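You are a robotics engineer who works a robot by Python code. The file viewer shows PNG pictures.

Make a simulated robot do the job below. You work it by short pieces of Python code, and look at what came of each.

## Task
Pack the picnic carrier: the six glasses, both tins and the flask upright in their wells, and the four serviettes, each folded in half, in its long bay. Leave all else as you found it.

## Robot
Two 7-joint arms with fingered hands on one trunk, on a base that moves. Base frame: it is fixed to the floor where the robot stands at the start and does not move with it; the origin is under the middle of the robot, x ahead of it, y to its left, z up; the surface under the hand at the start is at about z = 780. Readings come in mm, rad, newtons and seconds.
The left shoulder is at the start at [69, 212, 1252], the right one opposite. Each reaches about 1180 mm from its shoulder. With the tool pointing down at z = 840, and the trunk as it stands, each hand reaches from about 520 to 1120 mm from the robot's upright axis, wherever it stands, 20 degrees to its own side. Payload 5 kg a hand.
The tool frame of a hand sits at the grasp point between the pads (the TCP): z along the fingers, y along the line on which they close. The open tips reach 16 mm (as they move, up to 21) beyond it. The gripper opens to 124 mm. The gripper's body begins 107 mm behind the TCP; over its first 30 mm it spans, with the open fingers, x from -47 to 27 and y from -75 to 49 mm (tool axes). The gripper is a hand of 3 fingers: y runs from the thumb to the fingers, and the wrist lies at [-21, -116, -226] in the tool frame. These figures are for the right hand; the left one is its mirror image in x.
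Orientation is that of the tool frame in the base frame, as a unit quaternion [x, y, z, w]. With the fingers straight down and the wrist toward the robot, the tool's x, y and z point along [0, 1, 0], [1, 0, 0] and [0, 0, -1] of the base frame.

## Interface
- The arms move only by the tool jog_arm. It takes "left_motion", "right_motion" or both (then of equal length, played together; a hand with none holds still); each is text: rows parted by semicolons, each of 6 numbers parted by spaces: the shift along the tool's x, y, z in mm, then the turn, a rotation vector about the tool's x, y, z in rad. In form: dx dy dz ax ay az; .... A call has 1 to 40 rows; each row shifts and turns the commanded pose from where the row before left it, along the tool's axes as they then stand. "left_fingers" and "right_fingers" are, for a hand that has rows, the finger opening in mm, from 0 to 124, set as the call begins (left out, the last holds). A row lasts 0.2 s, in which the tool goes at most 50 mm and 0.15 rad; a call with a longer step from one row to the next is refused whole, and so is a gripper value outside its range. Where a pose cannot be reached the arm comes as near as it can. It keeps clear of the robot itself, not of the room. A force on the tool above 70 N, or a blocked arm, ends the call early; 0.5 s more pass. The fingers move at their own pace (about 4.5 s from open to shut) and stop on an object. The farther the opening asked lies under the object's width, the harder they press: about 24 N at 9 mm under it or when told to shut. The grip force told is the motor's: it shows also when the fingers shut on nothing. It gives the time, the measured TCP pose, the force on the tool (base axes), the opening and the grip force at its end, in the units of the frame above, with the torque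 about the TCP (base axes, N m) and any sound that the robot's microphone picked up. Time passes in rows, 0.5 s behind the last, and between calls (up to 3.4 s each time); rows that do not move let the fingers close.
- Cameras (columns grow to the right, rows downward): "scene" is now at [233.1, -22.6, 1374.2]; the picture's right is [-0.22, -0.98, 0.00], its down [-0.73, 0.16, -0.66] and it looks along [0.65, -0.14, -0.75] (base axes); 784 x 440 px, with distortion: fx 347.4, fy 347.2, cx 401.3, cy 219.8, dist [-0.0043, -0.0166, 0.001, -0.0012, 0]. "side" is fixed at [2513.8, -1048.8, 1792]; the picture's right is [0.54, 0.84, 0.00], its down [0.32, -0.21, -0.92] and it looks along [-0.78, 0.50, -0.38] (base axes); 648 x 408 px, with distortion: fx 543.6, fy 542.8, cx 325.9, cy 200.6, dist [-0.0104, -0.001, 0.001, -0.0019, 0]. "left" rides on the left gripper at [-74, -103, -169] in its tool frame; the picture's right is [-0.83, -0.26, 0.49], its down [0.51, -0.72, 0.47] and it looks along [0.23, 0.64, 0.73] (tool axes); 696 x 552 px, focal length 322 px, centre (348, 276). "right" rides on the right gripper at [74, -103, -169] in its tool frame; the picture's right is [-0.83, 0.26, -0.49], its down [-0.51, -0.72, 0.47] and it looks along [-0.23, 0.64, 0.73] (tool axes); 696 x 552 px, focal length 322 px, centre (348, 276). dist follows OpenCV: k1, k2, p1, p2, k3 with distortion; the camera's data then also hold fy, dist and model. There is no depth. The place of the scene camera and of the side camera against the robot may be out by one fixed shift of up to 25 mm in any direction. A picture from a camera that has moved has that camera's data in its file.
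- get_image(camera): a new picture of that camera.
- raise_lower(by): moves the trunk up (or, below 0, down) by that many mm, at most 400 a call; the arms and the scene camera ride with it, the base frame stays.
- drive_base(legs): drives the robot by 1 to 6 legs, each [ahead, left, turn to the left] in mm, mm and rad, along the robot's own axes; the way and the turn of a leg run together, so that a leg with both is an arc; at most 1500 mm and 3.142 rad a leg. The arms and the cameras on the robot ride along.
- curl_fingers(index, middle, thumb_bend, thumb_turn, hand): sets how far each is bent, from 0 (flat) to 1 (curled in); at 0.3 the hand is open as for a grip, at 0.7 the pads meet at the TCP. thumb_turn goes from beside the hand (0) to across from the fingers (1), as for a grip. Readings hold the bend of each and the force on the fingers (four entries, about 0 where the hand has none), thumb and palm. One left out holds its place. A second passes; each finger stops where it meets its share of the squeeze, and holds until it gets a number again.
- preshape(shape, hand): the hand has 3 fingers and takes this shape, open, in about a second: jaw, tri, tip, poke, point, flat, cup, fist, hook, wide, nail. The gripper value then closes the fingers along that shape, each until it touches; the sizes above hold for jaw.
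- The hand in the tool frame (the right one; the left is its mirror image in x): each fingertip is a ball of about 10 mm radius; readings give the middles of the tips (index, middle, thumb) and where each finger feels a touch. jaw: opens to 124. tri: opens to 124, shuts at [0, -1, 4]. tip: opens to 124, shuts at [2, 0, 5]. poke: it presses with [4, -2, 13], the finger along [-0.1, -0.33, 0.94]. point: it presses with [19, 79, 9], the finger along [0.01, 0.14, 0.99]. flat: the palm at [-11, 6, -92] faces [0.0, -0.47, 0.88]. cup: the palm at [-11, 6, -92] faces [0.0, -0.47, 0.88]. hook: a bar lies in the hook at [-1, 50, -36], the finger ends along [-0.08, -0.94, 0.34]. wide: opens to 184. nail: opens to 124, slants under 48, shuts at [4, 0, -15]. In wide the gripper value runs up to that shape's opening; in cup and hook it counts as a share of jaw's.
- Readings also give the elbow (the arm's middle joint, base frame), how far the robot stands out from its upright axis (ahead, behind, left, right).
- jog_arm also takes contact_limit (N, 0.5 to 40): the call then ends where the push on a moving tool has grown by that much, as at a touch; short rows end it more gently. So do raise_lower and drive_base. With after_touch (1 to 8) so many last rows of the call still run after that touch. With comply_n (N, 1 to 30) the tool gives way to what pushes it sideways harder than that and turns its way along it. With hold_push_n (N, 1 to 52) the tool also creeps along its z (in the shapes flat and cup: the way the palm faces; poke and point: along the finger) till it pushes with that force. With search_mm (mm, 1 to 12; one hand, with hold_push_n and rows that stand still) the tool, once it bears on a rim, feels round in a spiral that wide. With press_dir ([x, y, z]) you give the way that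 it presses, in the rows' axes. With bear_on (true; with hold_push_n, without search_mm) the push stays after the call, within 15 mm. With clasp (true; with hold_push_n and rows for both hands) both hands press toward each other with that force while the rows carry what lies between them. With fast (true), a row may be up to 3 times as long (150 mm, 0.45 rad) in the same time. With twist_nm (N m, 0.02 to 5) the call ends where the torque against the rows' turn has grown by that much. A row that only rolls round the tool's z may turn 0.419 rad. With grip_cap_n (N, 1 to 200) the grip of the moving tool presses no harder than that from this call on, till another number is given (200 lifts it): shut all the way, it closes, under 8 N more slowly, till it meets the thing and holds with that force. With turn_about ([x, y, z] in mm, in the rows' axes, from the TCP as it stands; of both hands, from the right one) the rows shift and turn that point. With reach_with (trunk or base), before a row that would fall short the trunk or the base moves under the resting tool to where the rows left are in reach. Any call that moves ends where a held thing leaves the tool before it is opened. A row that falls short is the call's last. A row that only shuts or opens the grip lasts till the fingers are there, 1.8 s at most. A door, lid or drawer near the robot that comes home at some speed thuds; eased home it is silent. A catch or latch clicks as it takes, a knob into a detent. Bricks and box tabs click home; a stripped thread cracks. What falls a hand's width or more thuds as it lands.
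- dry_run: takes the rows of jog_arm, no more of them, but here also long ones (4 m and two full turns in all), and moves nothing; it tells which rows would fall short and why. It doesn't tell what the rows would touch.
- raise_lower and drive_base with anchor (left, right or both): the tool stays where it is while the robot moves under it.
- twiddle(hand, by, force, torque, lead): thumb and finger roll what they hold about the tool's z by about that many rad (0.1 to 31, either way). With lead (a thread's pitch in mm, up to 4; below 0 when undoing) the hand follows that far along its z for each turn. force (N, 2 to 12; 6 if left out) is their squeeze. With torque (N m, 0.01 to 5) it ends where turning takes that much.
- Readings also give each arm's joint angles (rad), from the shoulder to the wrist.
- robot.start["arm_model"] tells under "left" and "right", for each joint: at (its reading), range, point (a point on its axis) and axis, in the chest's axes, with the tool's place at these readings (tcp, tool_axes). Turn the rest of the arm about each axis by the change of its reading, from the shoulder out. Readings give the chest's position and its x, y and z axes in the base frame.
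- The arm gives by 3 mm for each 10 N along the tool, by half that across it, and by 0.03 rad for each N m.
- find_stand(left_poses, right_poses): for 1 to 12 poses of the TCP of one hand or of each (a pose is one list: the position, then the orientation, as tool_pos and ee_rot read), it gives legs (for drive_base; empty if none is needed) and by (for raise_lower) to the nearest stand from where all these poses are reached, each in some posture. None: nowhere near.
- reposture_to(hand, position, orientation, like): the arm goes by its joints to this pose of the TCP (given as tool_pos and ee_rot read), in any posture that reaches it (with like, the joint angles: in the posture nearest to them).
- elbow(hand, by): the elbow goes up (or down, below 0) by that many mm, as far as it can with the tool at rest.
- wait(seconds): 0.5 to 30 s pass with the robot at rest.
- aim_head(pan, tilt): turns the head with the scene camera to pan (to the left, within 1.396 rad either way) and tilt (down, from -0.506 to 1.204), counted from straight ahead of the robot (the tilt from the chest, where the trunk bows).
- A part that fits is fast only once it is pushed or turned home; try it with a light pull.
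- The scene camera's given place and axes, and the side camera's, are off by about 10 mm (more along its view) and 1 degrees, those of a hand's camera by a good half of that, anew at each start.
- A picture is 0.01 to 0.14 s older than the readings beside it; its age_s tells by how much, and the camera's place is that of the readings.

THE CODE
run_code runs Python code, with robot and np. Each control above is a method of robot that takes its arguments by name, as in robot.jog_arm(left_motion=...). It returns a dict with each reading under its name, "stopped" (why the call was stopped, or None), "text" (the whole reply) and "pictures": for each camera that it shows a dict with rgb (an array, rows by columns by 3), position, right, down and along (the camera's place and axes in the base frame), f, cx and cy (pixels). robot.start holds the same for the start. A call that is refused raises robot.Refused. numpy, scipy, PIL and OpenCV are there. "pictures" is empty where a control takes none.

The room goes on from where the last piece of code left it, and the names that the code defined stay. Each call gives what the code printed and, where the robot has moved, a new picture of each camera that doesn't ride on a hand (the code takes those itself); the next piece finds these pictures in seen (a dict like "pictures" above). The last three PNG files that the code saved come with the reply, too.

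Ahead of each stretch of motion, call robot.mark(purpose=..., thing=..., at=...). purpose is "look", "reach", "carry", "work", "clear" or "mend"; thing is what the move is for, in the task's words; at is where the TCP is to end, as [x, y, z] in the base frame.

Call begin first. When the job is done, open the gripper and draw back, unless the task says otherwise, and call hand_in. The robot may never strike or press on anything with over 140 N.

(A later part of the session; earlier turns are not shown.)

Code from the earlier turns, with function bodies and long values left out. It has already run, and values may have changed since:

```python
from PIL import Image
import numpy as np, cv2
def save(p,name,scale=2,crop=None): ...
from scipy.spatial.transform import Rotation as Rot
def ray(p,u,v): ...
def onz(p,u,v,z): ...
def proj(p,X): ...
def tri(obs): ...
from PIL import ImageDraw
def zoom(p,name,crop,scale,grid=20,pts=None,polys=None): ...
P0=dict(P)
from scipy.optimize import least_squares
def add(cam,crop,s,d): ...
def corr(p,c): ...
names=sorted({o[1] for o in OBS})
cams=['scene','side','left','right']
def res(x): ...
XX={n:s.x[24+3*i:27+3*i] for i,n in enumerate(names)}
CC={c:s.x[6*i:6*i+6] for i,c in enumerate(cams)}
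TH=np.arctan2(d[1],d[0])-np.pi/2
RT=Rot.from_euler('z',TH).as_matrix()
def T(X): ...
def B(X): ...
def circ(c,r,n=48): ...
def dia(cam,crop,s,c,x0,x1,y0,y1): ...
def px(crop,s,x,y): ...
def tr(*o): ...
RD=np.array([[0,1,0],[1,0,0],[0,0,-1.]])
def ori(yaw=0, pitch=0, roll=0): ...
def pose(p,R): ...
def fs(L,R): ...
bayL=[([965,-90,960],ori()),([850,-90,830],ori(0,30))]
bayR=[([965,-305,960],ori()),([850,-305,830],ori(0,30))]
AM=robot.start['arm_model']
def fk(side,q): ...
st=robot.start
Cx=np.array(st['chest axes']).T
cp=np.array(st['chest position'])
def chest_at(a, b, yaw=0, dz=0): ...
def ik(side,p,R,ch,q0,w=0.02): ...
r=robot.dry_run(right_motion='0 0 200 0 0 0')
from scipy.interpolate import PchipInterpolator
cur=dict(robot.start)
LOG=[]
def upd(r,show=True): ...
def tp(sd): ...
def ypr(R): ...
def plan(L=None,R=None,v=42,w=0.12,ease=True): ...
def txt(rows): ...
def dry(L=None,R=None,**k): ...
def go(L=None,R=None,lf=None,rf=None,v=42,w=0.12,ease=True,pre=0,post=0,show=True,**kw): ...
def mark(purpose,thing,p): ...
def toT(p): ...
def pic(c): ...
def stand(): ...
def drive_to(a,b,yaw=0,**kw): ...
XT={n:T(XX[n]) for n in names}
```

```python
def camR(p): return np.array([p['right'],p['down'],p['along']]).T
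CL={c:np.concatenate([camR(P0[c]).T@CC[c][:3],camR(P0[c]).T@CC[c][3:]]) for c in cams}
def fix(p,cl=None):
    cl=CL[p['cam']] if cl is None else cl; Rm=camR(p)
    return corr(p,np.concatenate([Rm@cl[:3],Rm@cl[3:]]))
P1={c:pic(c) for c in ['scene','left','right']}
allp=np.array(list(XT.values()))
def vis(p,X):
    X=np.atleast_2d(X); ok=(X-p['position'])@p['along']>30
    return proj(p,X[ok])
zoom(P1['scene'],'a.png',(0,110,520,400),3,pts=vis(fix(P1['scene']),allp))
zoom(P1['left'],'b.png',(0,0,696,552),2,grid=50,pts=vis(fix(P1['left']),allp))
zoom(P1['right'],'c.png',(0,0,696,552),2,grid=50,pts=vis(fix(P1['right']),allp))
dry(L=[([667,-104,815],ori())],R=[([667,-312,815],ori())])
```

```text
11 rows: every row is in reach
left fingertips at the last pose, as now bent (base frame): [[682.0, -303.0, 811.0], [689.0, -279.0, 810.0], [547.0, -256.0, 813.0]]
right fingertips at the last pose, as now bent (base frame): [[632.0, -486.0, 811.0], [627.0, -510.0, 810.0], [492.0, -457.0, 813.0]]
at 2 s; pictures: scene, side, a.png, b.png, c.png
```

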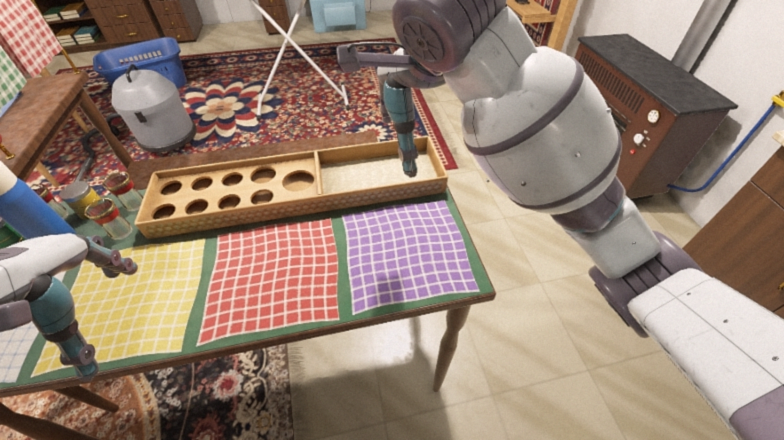

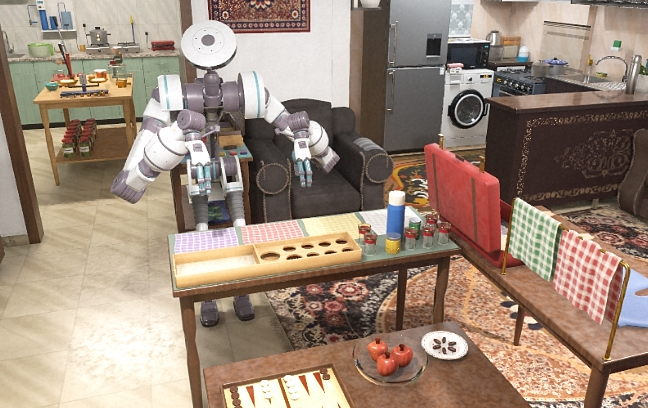

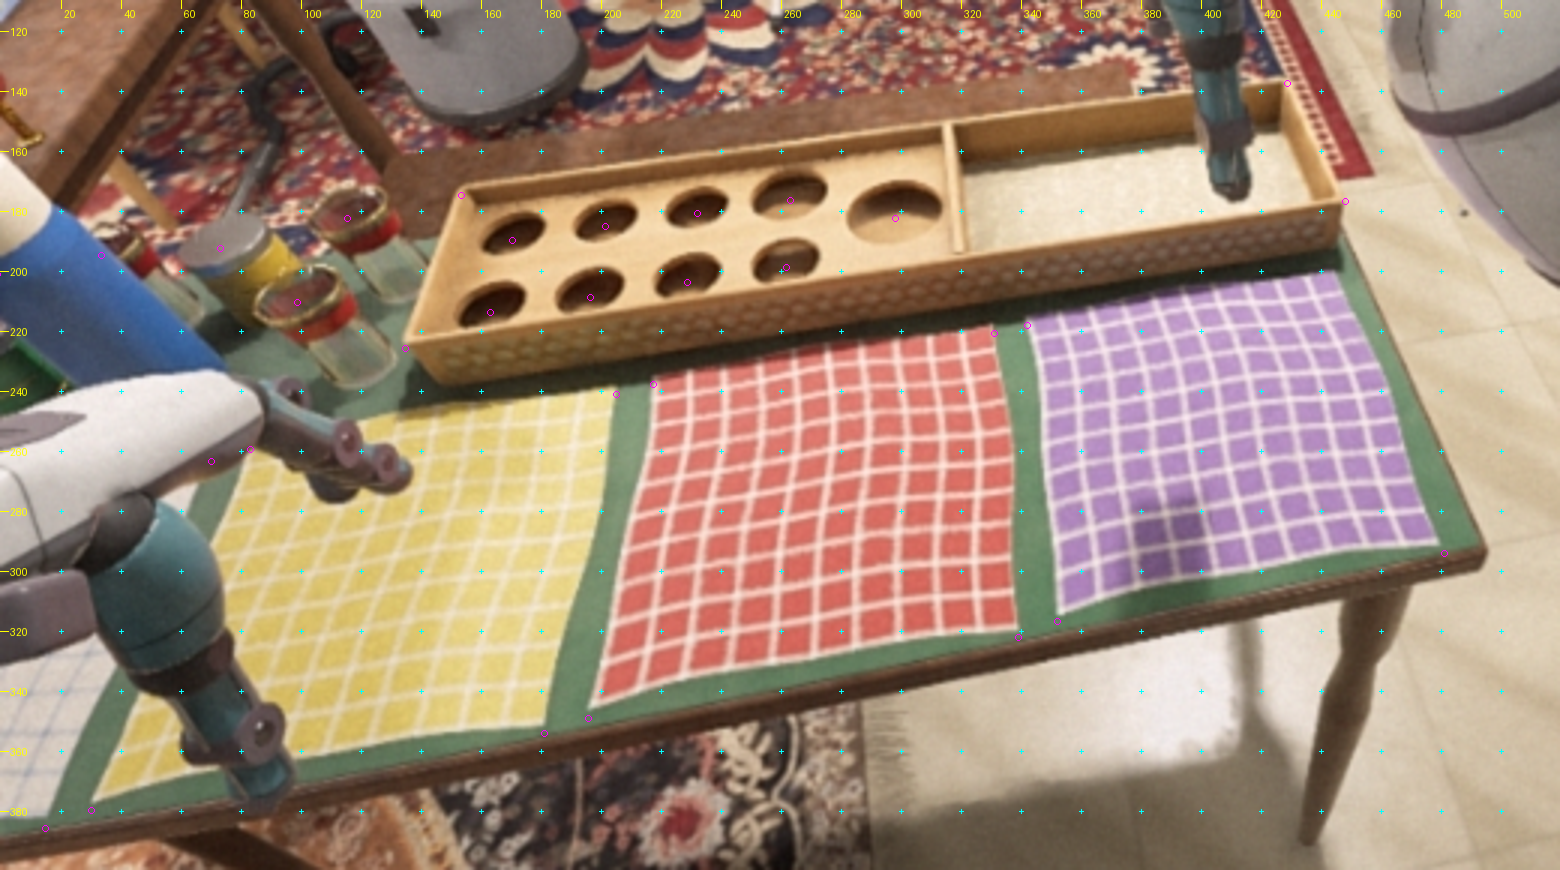

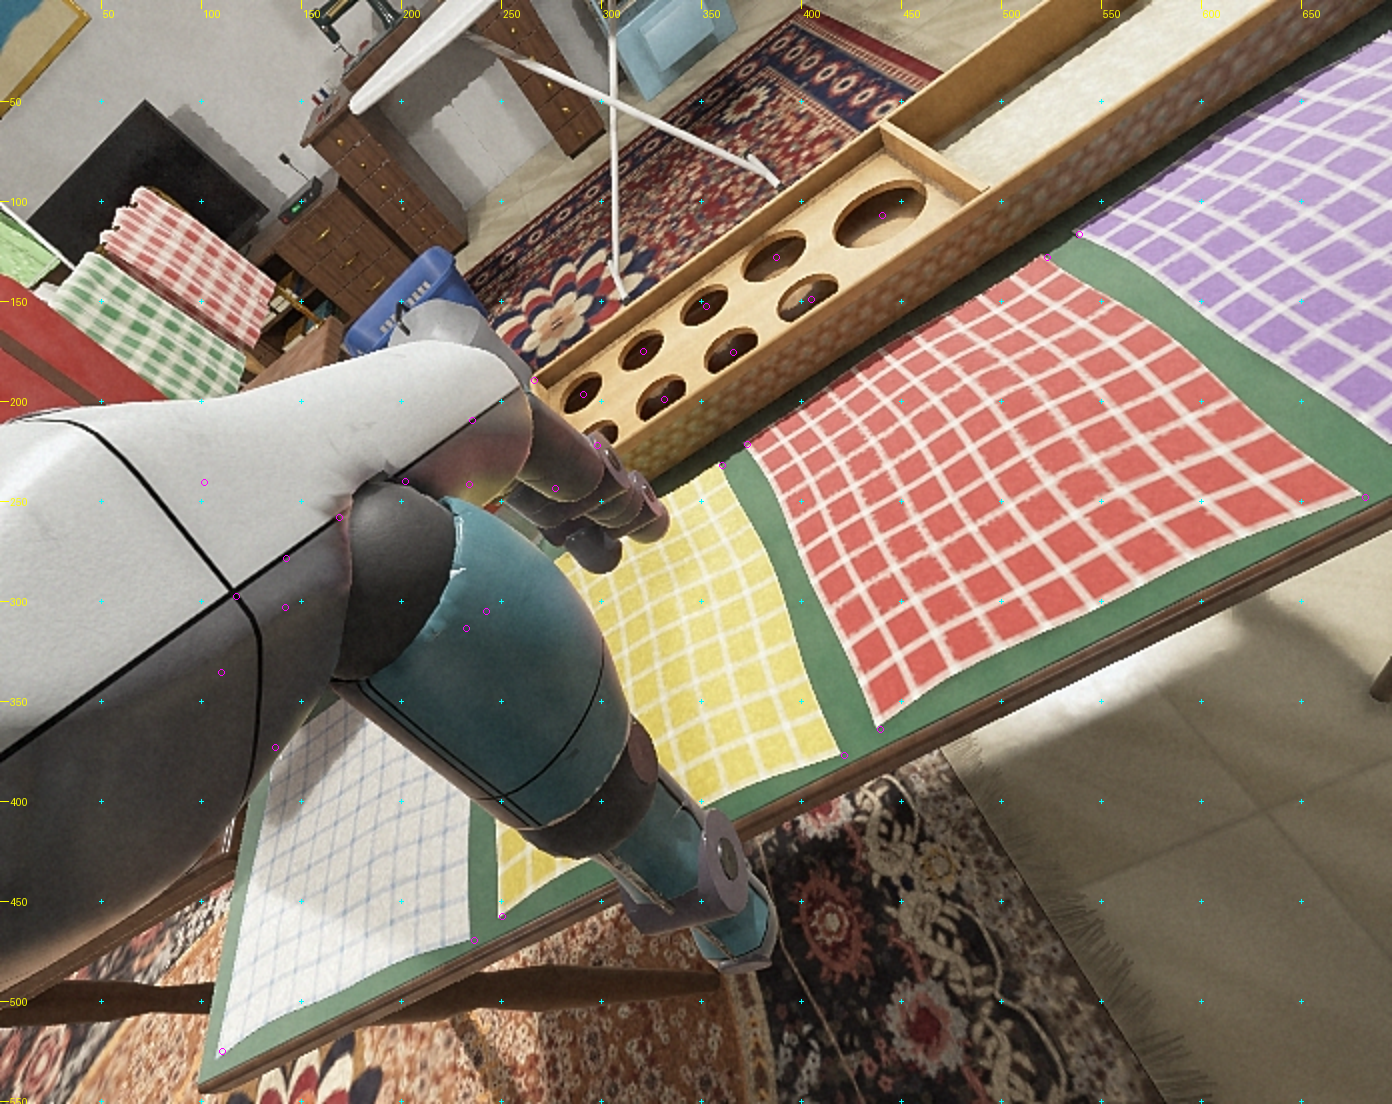

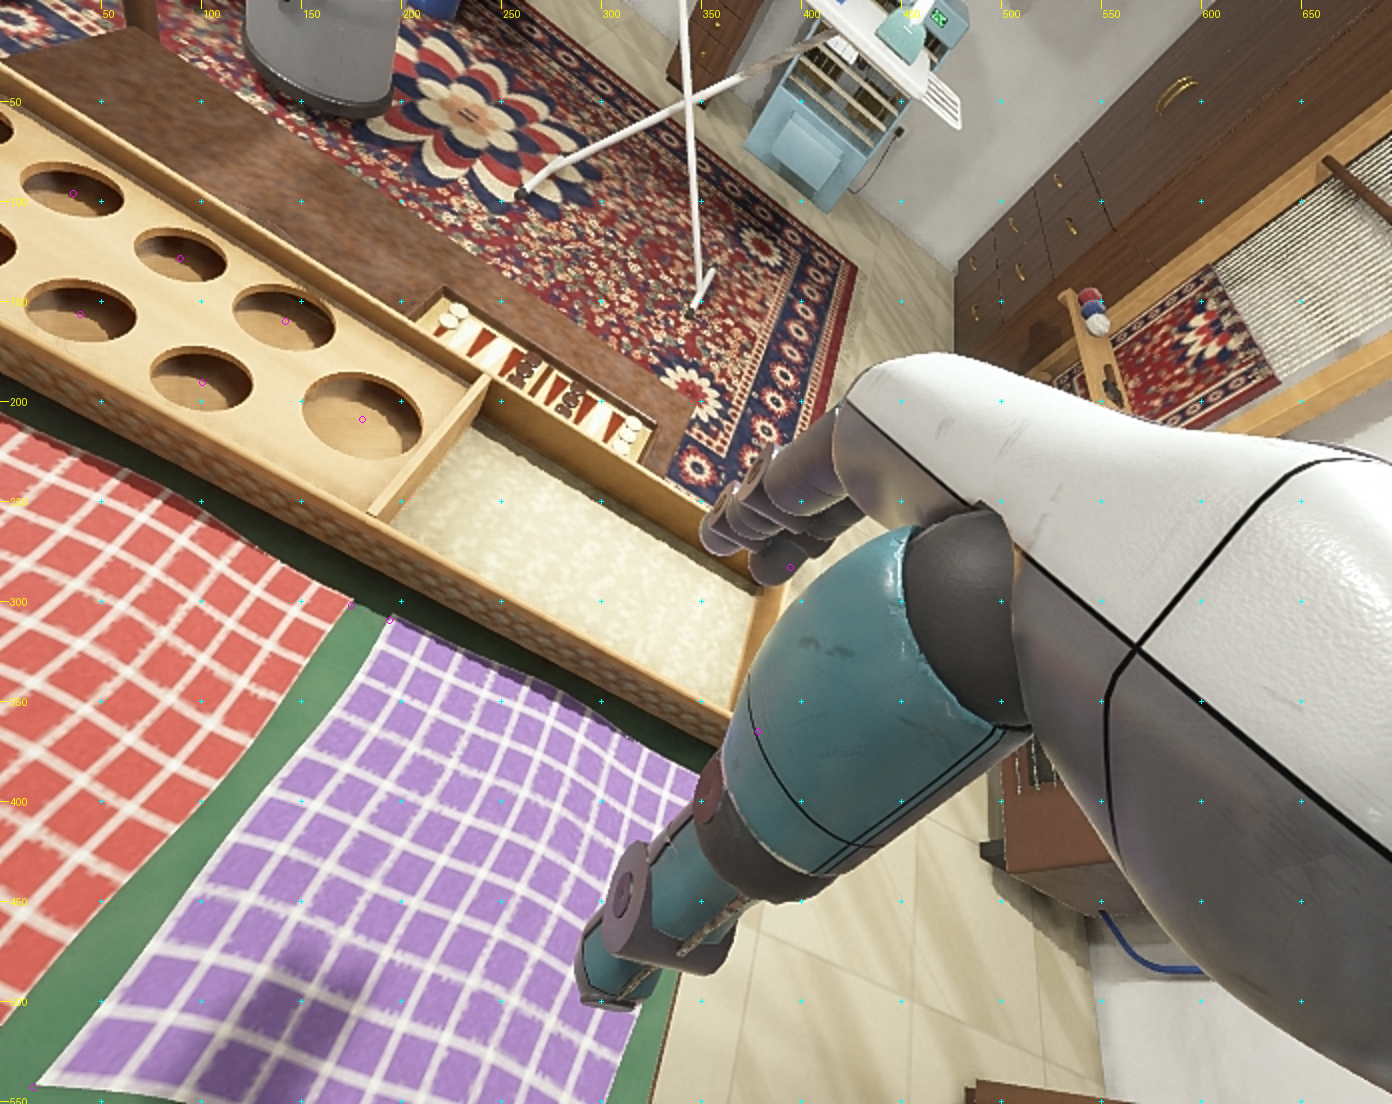

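```python
def top(p,a0,a1,b0,b1,z=779,s=3,grid=50,pts=None,polys=None):
    H,W=int((a1-a0)*s),int((b1-b0)*s)
    A,Bb=np.meshgrid(a1-(np.arange(H)+.5)/s,b1-(np.arange(W)+.5)/s,indexing='ij')
    X=np.stack([A.ravel(),Bb.ravel(),np.full(A.size,z)],1)
    uv=proj(p,X); uv[((X-p['position'])@p['along'])<10]=-10
    uv=uv.reshape(H,W,2).astype(np.float32)
    im=Image.fromarray(cv2.remap(p['rgb'],uv[...,0],uv[...,1],cv2.INTER_CUBIC)); d=ImageDraw.Draw(im)
    f=lambda a,b:((b1-b)*s,(a1-a)*s)
    if grid:
        for a in range(int(np.ceil(a0/grid))*grid,int(a1),grid):
            d.text((2,f(a,0)[1]-5),str(a),fill=(255,255,0))
            for b in range(int(np.ceil(b0/grid))*grid,int(b1),grid):
                x,y=f(a,b); d.line([(x-4,y),(x+4,y)],fill=(0,255,255)); d.line([(x,y-4),(x,y+4)],fill=(0,255,255))
        for b in range(int(np.ceil(b0/grid))*grid,int(b1),grid): d.text((f(0,b)[0]-8,2),str(b),fill=(255,255,0))
    for q in (pts if pts is not None else []):
        x,y=f(q[0],q[1]); d.ellipse([x-4,y-4,x+4,y+4],outline=(255,0,0))
    for pl in (polys or []): d.line([f(q[0],q[1]) for q in pl],fill=(255,0,255))
    return im
def cat(ims,name,vert=False):
    if vert:
        o=Image.new('RGB',(max(i.width for i in ims),sum(i.height for i in ims))); y=0
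        for i in ims: o.paste(i,(0,y)); y+=i.height
    else:
        o=Image.new('RGB',(sum(i.width for i in ims),max(i.height for i in ims))); x=0
        for i in ims: o.paste(i,(x,0)); x+=i.width
    o.save(name)
cat([top(fix(P1['scene']),510,830,-370,-50,s=2.5),top(fix(P1['right']),510,830,-370,-50,s=2.5)],'a.png')
cat([top(fix(P1['scene']),790,1010,-380,0,z=829,s=2),top(fix(P1['right']),790,1010,-380,0,z=829,s=2)],'b.png')
```

```text
at 2 s; pictures: a.png, b.png
```

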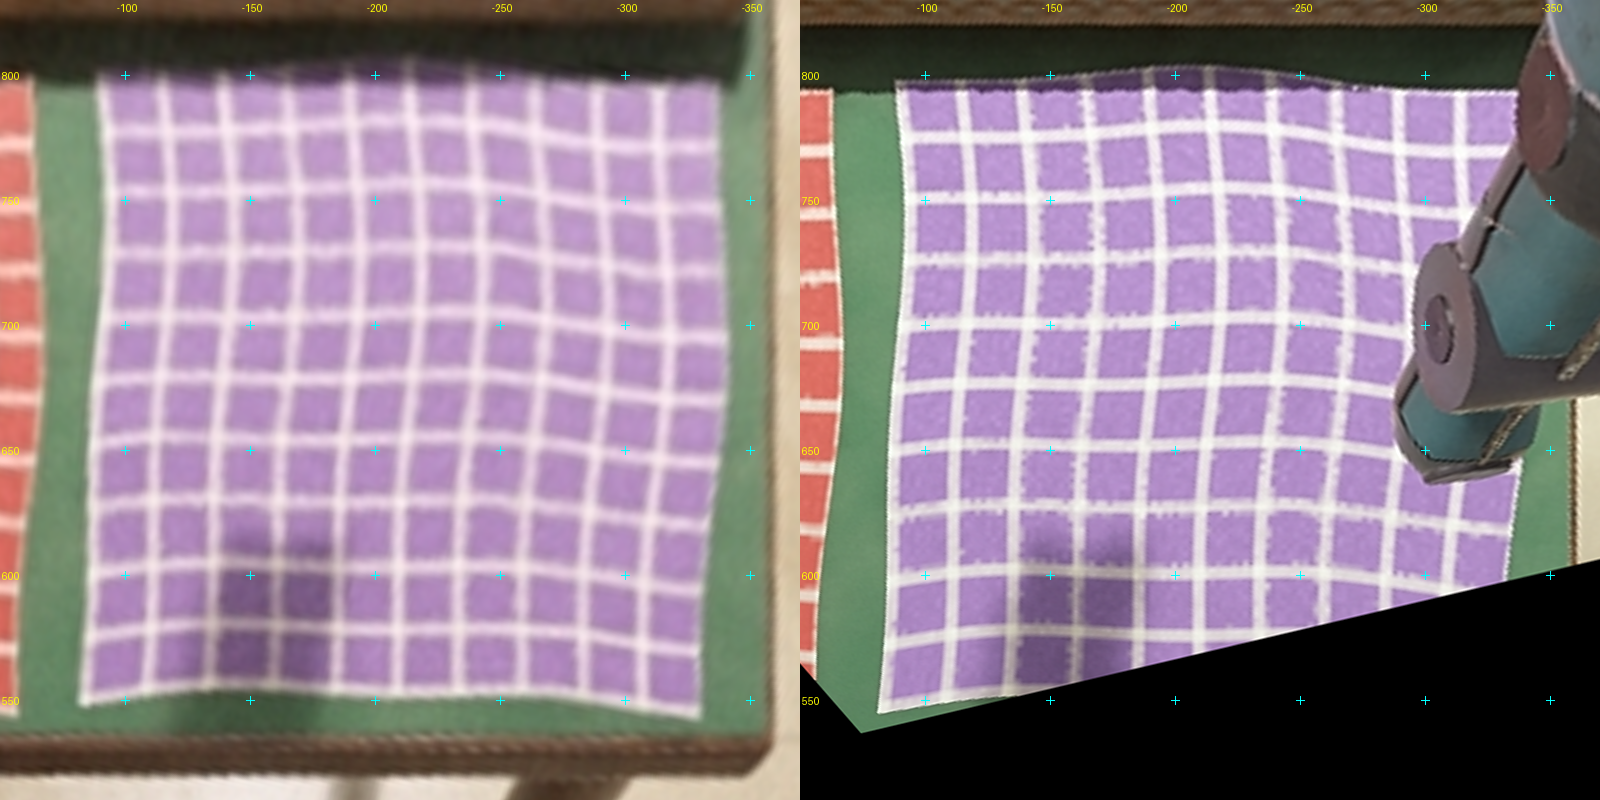

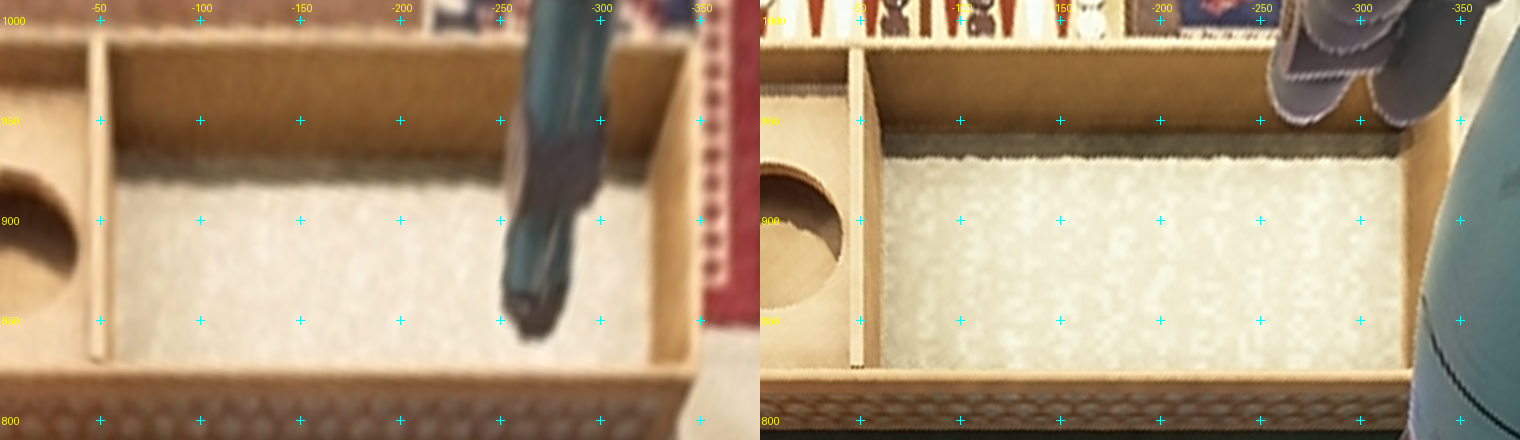

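```python
mark('reach','purple serviette',[670,-317,797])
go(L=[([640,-30,900],ori()),([675,-111,825],ori())],R=[([675,-305,915],ori()),([670,-317,825],ori())],lf=52,rf=52)
print(cur['left_fingertips'],cur['right_fingertips'],cur['left_bend'],cur['right_bend'],cur['chest position'])
P2={c:pic(c) for c in ['scene','left','right']}
def tips(sd):
    p,R=tp(sd); return np.array(cur[sd+'_fingertips'])@R.T+p
for sd,n in (('left','a.png'),('right','b.png')):
    zoom(P2[sd],n,(0,0,696,552),2,grid=50,pts=list(vis(fix(P2[sd]),tips(sd)))+list(vis(P2[sd],tips(sd))))
cat([top(fix(P2['left']),510,830,-370,-50,s=2.5,pts=tips('left')),top(fix(P2['right']),510,830,-370,-50,s=2.5,pts=tips('right'))],'c.png')
```

```text
t 4.6 stopped: None
  left [ 675.4 -109.9  825.8] ypr [ 0.1 -0.2  0.1] F [ 0.3 -0.   0.5] gap 51.1 grip 0.1 ff [0.0, 0.0, 0.0, 0.0, 0.0, 0.0] elb [322. 228. 855.]
  right [ 668.9 -316.4  825.1] ypr [-0.2  0.  -0.2] F [-0.3  0.3  0.1] gap 51.5 grip 0.0 ff [0.1, 0.1, 0.1, 0.0, 0.1, 0.0] elb [ 239. -623.  927.]
  >> ["left joints allow a turn about the tool's z of: [4.189, -0.873]", "right joints allow a turn about the tool's z of: [0.873, -4.014]"]
[[-8.5, 34.3, 5.4], [14.8, 34.8, 5.3], [-0.4, -36.6, 4.1]] [[8.0, 35.7, 4.5], [-14.9, 35.8, 5.5], [-0.2, -37.6, 3.1]] [0.54, 0.53, 0.55, 1.0] [0.53, 0.53, 0.54, 1.0] [32.3, -109.7, 1260.6]
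at 5 s; pictures: scene, side, a.png, b.png, c.png
```

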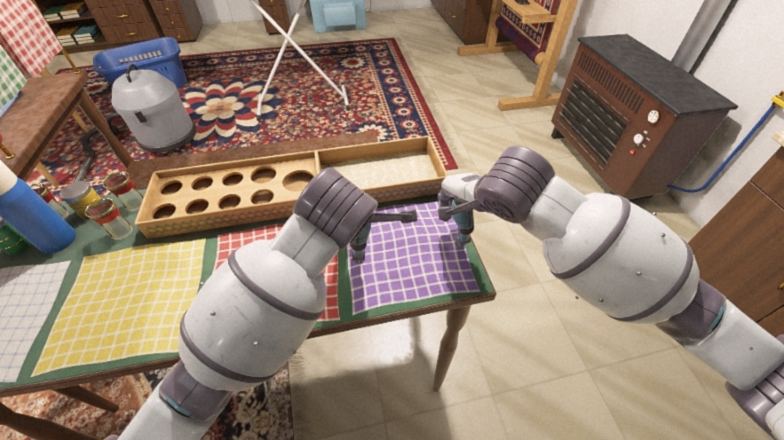

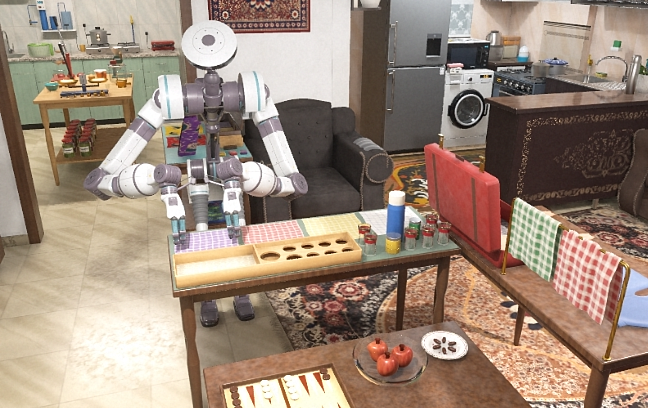

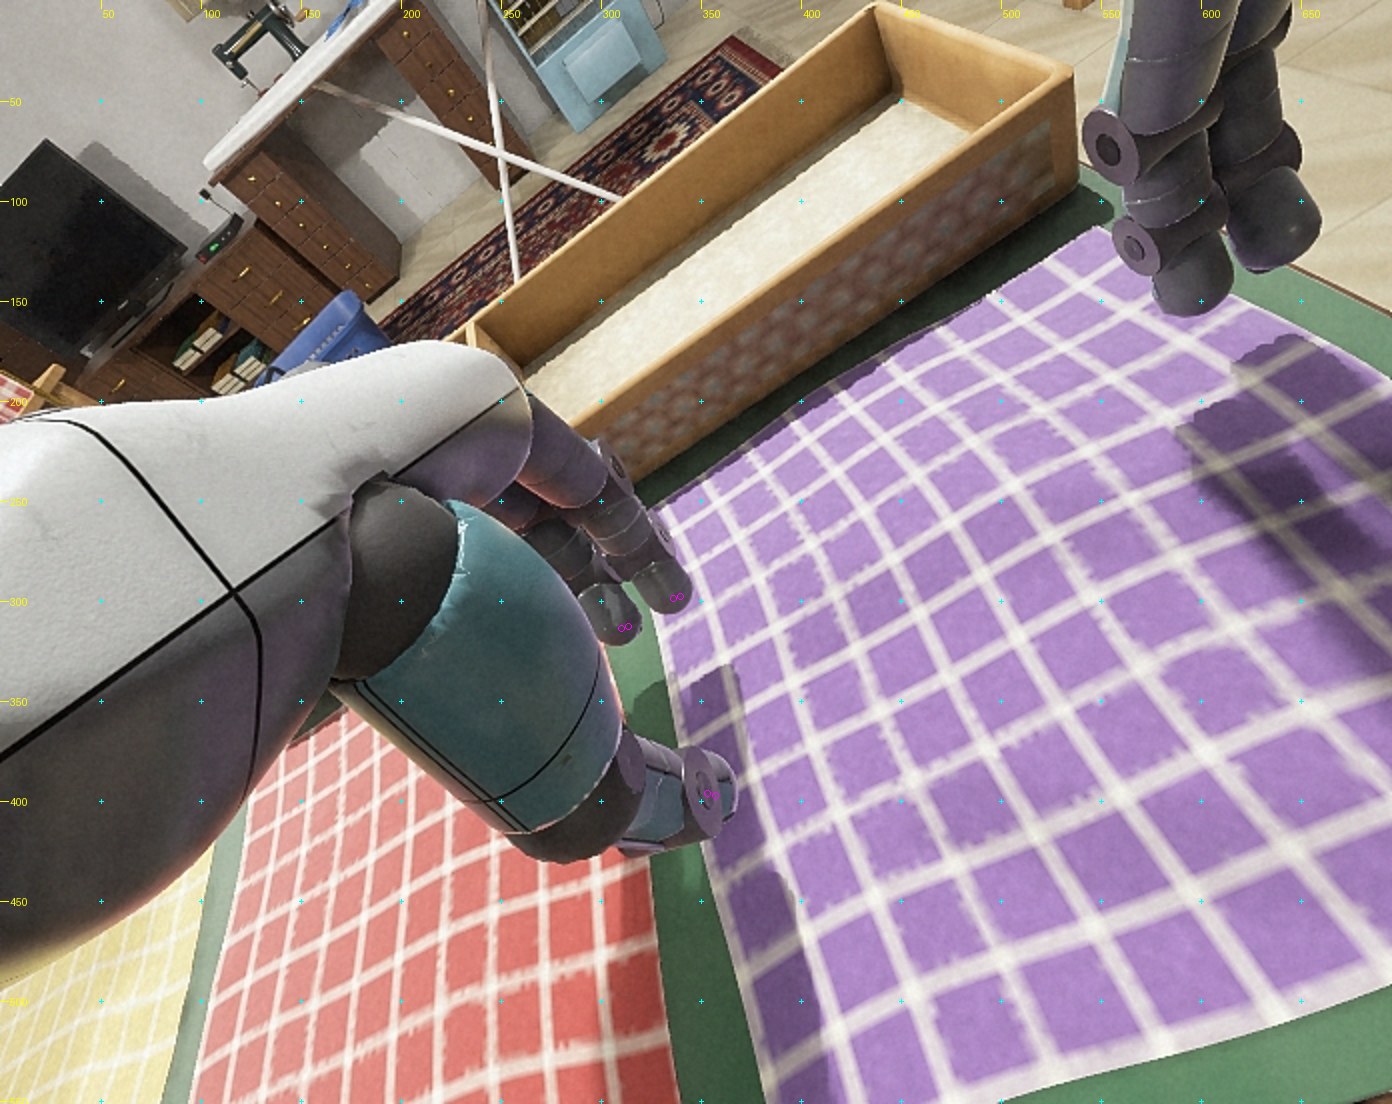

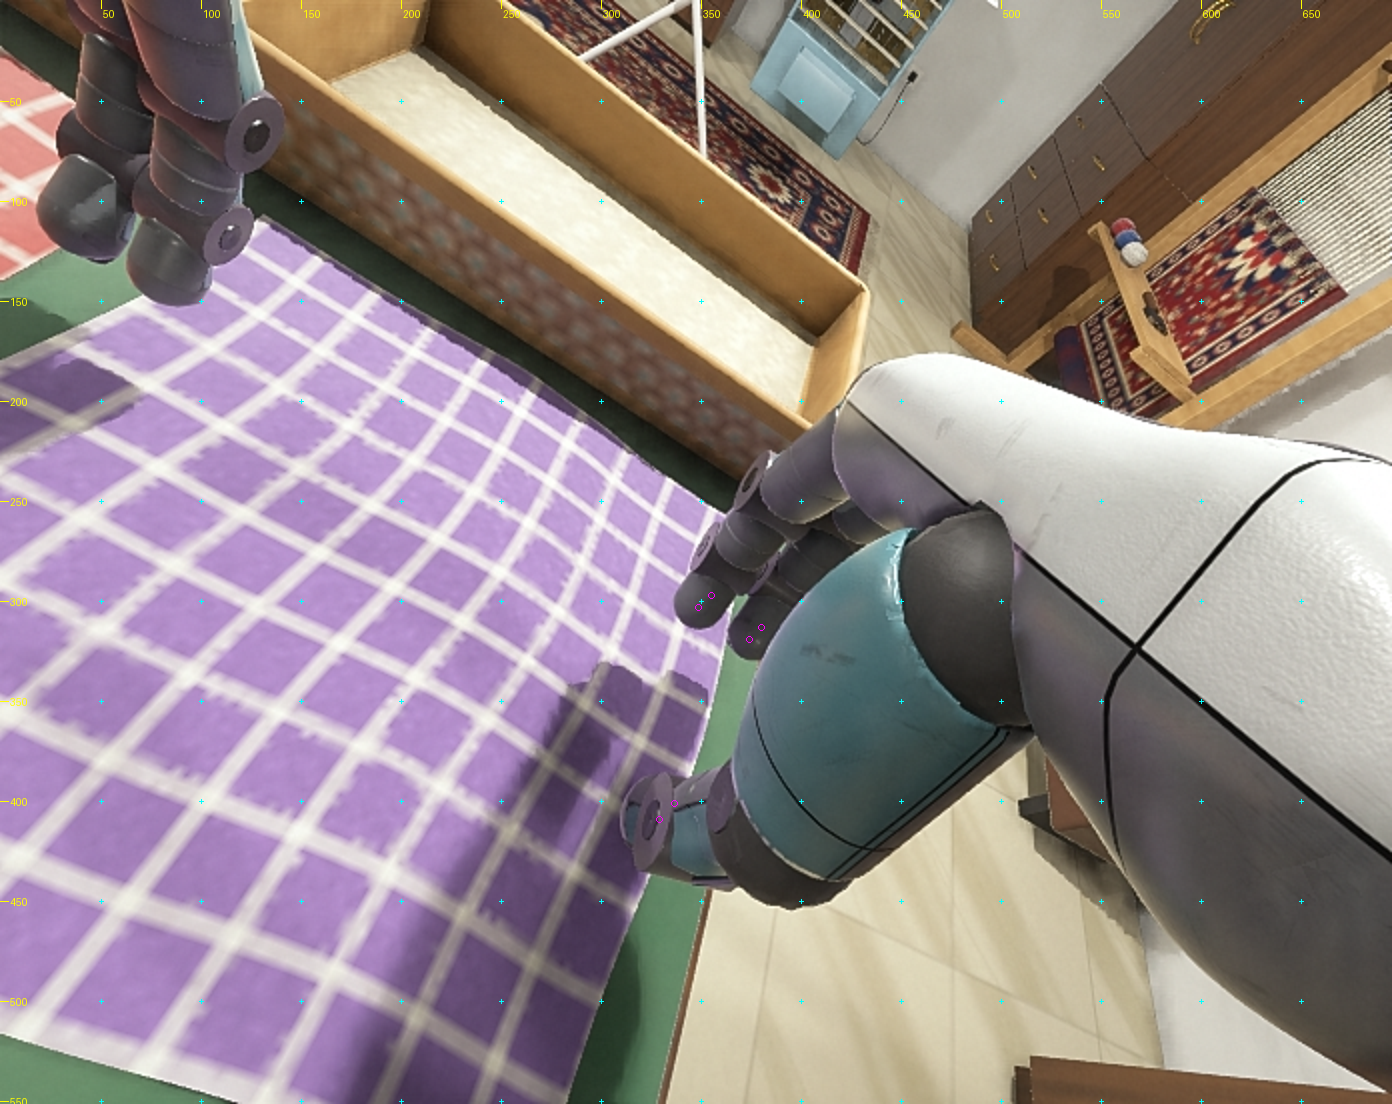

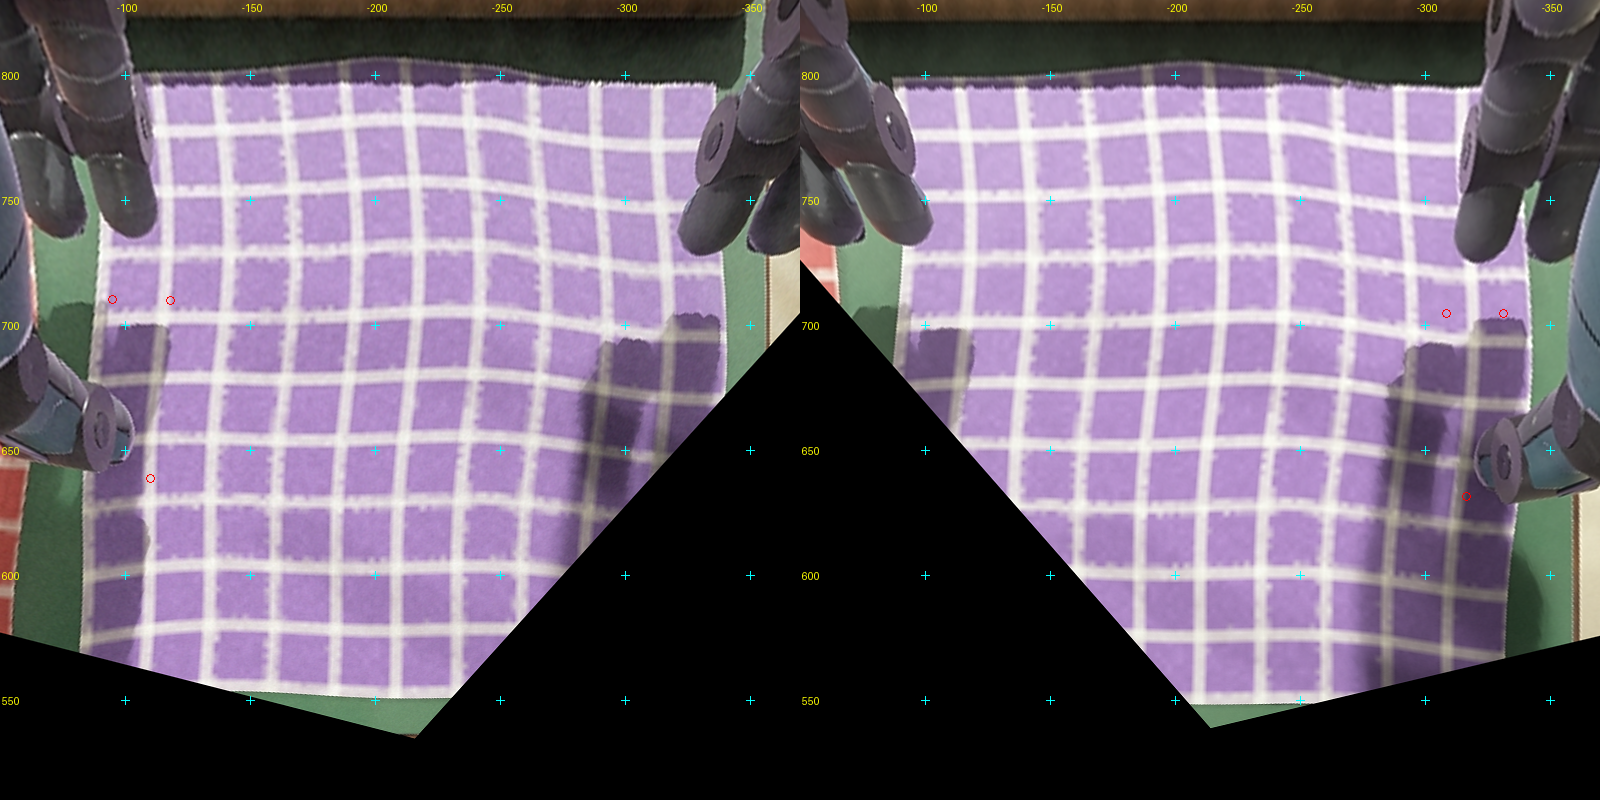

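```python
Z='0 0 0 0 0 0'
def still(n): return '; '.join([Z]*n)
go(L=[([679,-114,799],ori(0,1.2))],R=[([670.5,-316,799],ori(0,1.2))],v=15)
upd(robot.jog_arm(left_motion=still(5),right_motion=still(5),hold_push_n=5))
print(cur['text'])
P3={c:pic(c) for c in ['left','right']}
cat([Image.fromarray(P3[c]['rgb']).crop((200,200,500,500)).resize((750,750),Image.BICUBIC) for c in ['left','right']],'a.png')
```

```text
t 5.7 stopped: None
  left [ 678.7 -114.5  798.2] ypr [ 0.1  1.2 -0.2] F [ 0.1  0.2 -0.1] gap 51.1 grip 0.1 ff [0.0, 0.0, 0.0, 0.0, 0.0, 0.0] elb [308. 229. 847.]
  right [ 671.1 -315.5  799.1] ypr [0.3 1.1 0.1] F [-0.2 -0.1 -0.2] gap 51.5 grip 0.0 ff [0.1, 0.1, 0.0, 0.0, 0.1, 0.0] elb [ 227. -622.  920.]
  >> ["left joints allow a turn about the tool's z of: [4.189, -1.047]", "right joints allow a turn about the tool's z of: [0.873, -4.014]"]
t 7.0 stopped: None
  left [ 678.2 -114.5  795.4] ypr [ 0.1  1.  -0.4] F [ 0.5 -0.3  4.7] gap 51.1 grip 0.1 ff [0.0, 0.0, 0.0, 0.1, 3.5, 0.0] elb [307. 229. 846.]
  right [ 671.1 -315.8  793.8] ypr [0.3 0.8 0.3] F [-0.6  0.   4.5] gap 51.9 grip 0.1 ff [0.0, 0.0, 0.1, 0.0, 4.3, 0.0] elb [ 226. -620.  918.]
  >> ['left_mean force: [0.01, -0.2, 3.23]', 'left_touch: [-, -, [-5.1, -41.7, 16.0]]', 'right_mean force: [-0.08, 0.07, 2.48]', 'right_touch: [-, -, [5.3, -41.8, 16.0]]', "left joints allow a turn about the tool's z of: [4.189, -1.047]", "right joints allow a turn about the tool's z of: [0.873, -4.014]"]
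clock: 7.0
left_tool_pos: [624.1, -289.0, 795.4]
left_ee_rot: [0.794, 0.608, 0.003, 0.009]
left_contact_force: [0.4, -0.4, 4.7]
left_mean force: [0.01, -0.2, 3.23]
left_ft_torque: [0.08, 0.23, 0.02]
left_finger_gap: 51.1
left_grip_force: 0.1
left_shape: jaw
left_bend: [0.54, 0.53, 0.54, 1.0]
left_finger forces: [0.0, 0.0, 0.0, 0.1, 3.5, 0.0]
left_fingertips: [[-8.5, 34.3, 5.4], [14.8, 34.8, 5.3], [0.5, -35.9, 2.9]]
left_touch: [-, -, [-5.1, -41.7, 16.0]]
left_joint angles: [0.916, 0.295, -0.775, 1.958, 0.065, -1.607, 0.824]
left_elbow: [357.0, 140.2, 846.1]
right_tool_pos: [564.3, -481.3, 793.8]
right_ee_rot: [0.793, 0.609, 0.006, 0.004]
right_contact_force: [-0.6, 0.2, 4.5]
right_mean force: [-0.08, 0.07, 2.48]
right_ft_torque: [0.08, 0.14, 0.0]
right_finger_gap: 51.9
right_grip_force: 0.1
right_shape: jaw
right_bend: [0.53, 0.53, 0.54, 1.0]
right_finger forces: [0.0, 0.0, 0.1, 0.0, 4.3, 0.0]
right_fingertips: [[8.0, 35.7, 4.5], [-14.9, 35.8, 5.5], [0.2, -36.8, 3.0]]
right_touch: [-, -, [5.3, -41.8, 16.0]]
right_joint angles: [0.789, 0.749, -0.562, 2.075, 0.398, -1.363, 0.752]
right_elbow: [55.1, -658.0, 918.0]
left joints allow a turn about the tool's z of: [4.189, -1.047]
right joints allow a turn about the tool's z of: [0.873, -4.014]
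trunk travel left (down, up): [-445.0, 118.0]
robot x, y, heading: [-14.4, -93.5, -0.266]
stands out: [750.0, 260.0, 410.0, 620.0]
chest position: [31.9, -109.5, 1260.6]
chest axes: [[0.8666, -0.2358, -0.4398], [0.2625, 0.9649, -0.0001], [0.4244, -0.1154, 0.8981]]
head pan, tilt: [-0.218, 0.848]
at 7 s; pictures: scene, side, a.png
```

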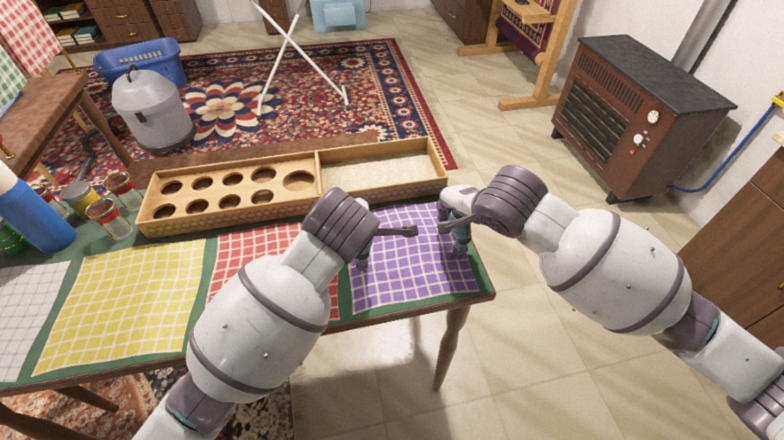

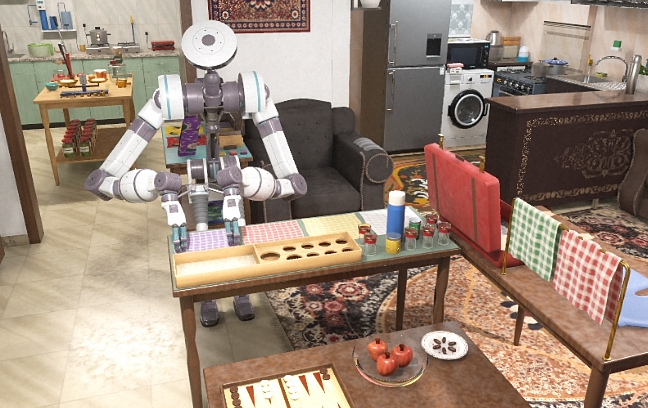

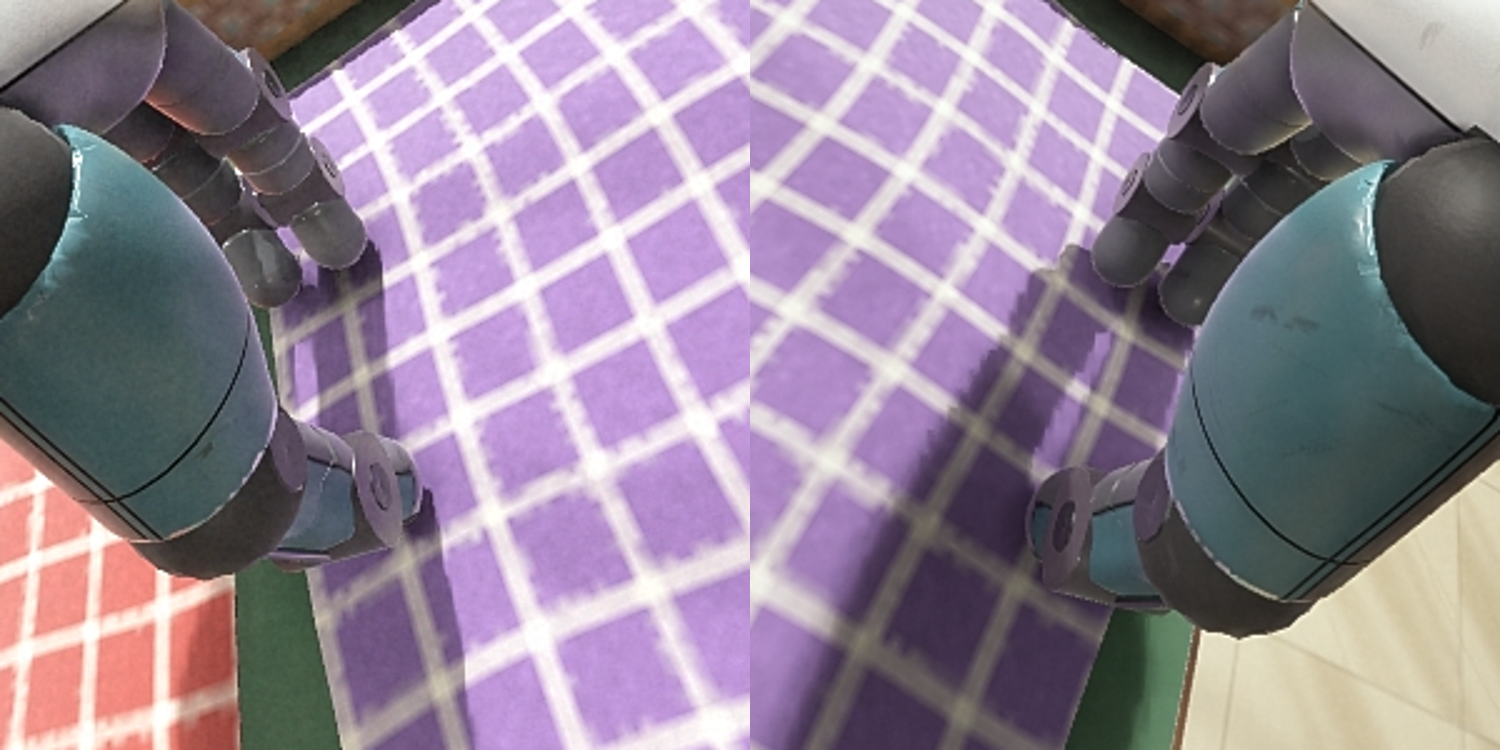

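```python
pl,Rl=tp('left'); pr,Rr=tp('right')
go(L=[(pl+[0,0,-1],ori(0,-1.2))],R=[(pr+[0,0,-1],ori(0,-1.2))],post=3,hold_push_n=6)
```

```text
t 8.3 stopped: None
  left [ 678.5 -114.9  794.9] ypr [-0.3 -0.6  0. ] F [1.1 0.2 3.9] gap 53.4 grip 0.1 ff [0.1, 0.1, 0.0, 0.0, 0.0, 0.0] elb [311. 226. 848.]
  right [ 671.2 -315.4  793.3] ypr [-0.1 -0.3 -0. ] F [-0.6 -0.9  5.8] gap 52.3 grip 0.0 ff [0.0, 0.0, 0.0, 0.0, 0.1, 0.0] elb [ 230. -618.  917.]
  >> ['left_mean force: [1.2, -0.23, 5.83]', 'right_mean force: [-0.45, -0.39, 5.89]', "left joints allow a turn about the tool's z of: [4.189, -0.873]", "right joints allow a turn about the tool's z of: [0.873, -4.014]"]
at 8 s; pictures: scene, side
```

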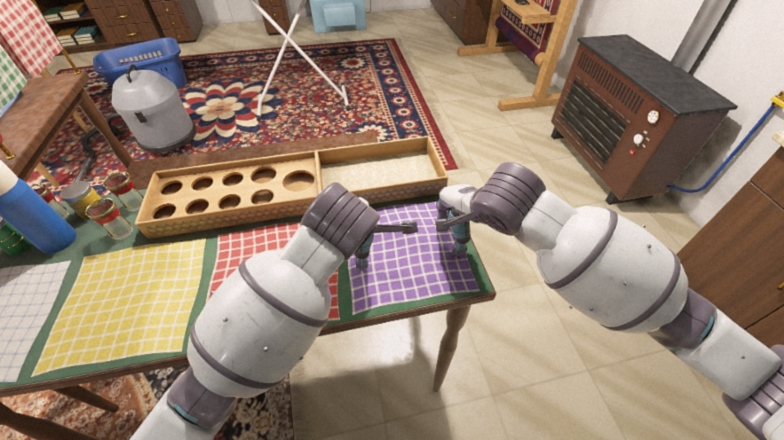

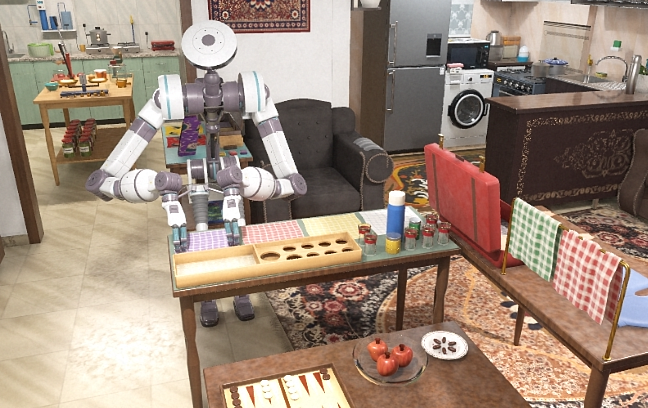

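```python
def load():
    for sd in ['left','right']:
        F=T(cur[sd+'_contact_force']); M=T(cur[sd+'_ft_torque'])*1000
        print(sd,F.round(1),M.round(),'a-offset',round((-M[1]-15*F[0])/max(F[2],.5),1),'b-offset',round((M[0]-15*F[1])/max(F[2],.5),1),cur[sd+'_fingertips'])
load()
P3={c:pic(c) for c in ['left','right']}
cat([Image.fromarray(P3[c]['rgb']).crop((260,250,440,450)).resize((720,800),Image.BICUBIC) for c in ['left','right']],'a.png')
```

```text
left [1.1 0.2 3.9] [  22. -118.  -20.] a-offset 26.2 b-offset 4.9 [[-8.5, 34.3, 5.4], [14.8, 35.7, 5.3], [0.1, -37.9, 2.8]]
right [-0.6 -0.9  5.8] [  32. -271.  -30.] a-offset 48.2 b-offset 7.9 [[8.0, 34.9, 4.9], [-15.3, 34.9, 4.1], [0.2, -36.8, 3.0]]
at 8 s; pictures: a.png
```

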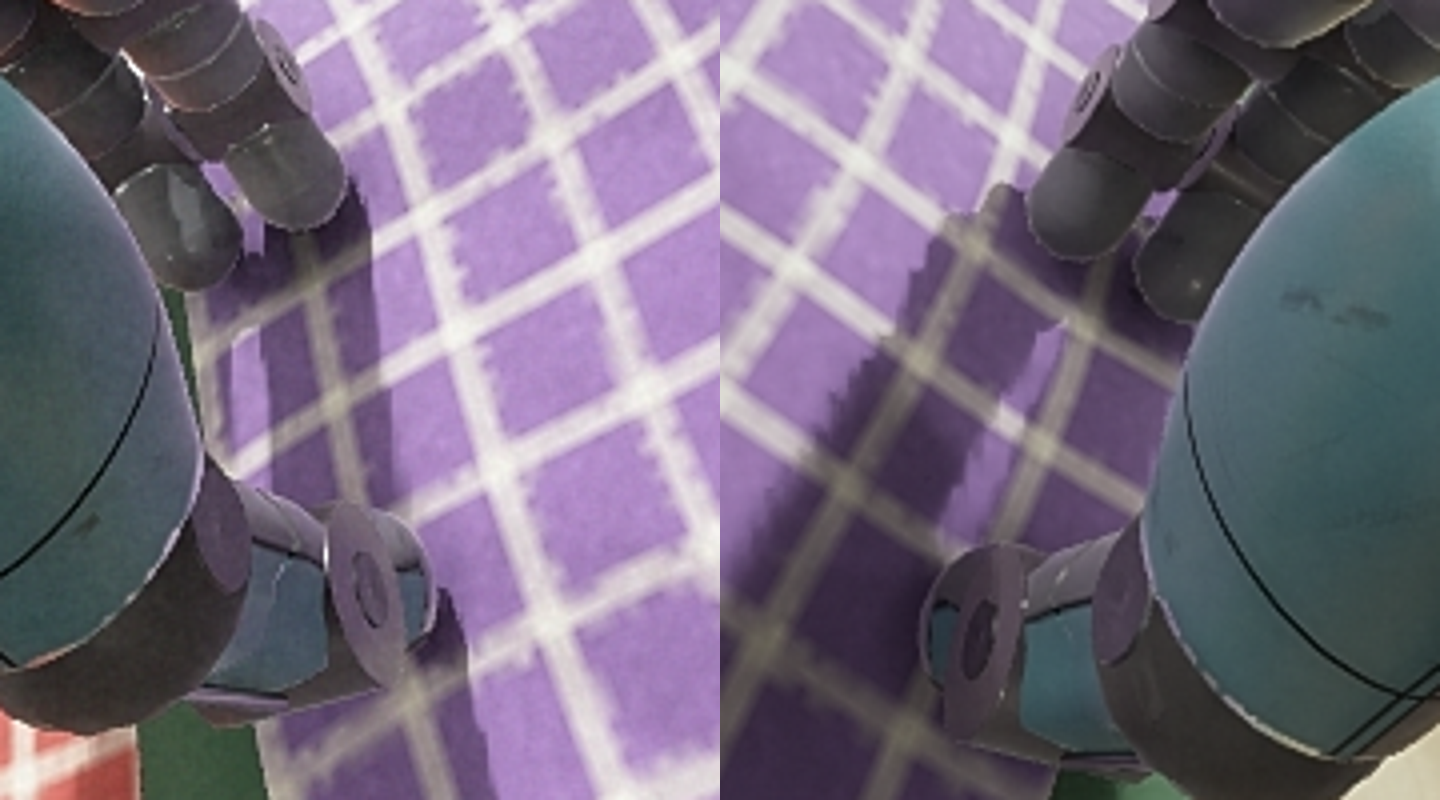

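```python
pl,Rl=tp('left'); pr,Rr=tp('right')
go(L=[(pl,ori(0,0.4))],R=[(pr,ori(0,0.7))],post=1,hold_push_n=7)
load()
```

```text
t 9.2 stopped: None
  left [ 678.1 -114.7  794.2] ypr [ 0.1  0.  -0.2] F [0.2 0.1 6. ] gap 53.0 grip 0.0 ff [0.0, 0.0, 0.1, 0.0, 3.9, 0.1] elb [309. 226. 847.]
  right [ 671.  -315.4  793.4] ypr [-0.1  0.3 -0. ] F [-1.2 -0.5  6.9] gap 51.9 grip 0.1 ff [0.0, 0.0, 0.0, 0.1, 5.7, 0.0] elb [ 228. -619.  917.]
  >> ['left_touch: [-, -, [-5.3, -41.6, 15.5]]', 'right_touch: [-, -, [5.0, -40.6, 15.5]]', "left joints allow a turn about the tool's z of: [4.189, -0.873]", "right joints allow a turn about the tool's z of: [0.873, -4.014]"]
left [0.2 0.1 6. ] [  7. 240.  10.] a-offset -40.5 b-offset 0.8 [[-8.0, 36.0, 4.6], [14.8, 35.7, 5.3], [0.9, -37.7, 3.3]]
right [-1.2 -0.5  6.9] [ -4.  92. -30.] a-offset -10.7 b-offset 0.5 [[8.6, 35.6, 4.7], [-15.2, 36.2, 4.7], [0.2, -36.8, 3.0]]
at 9 s; pictures: scene, side
```

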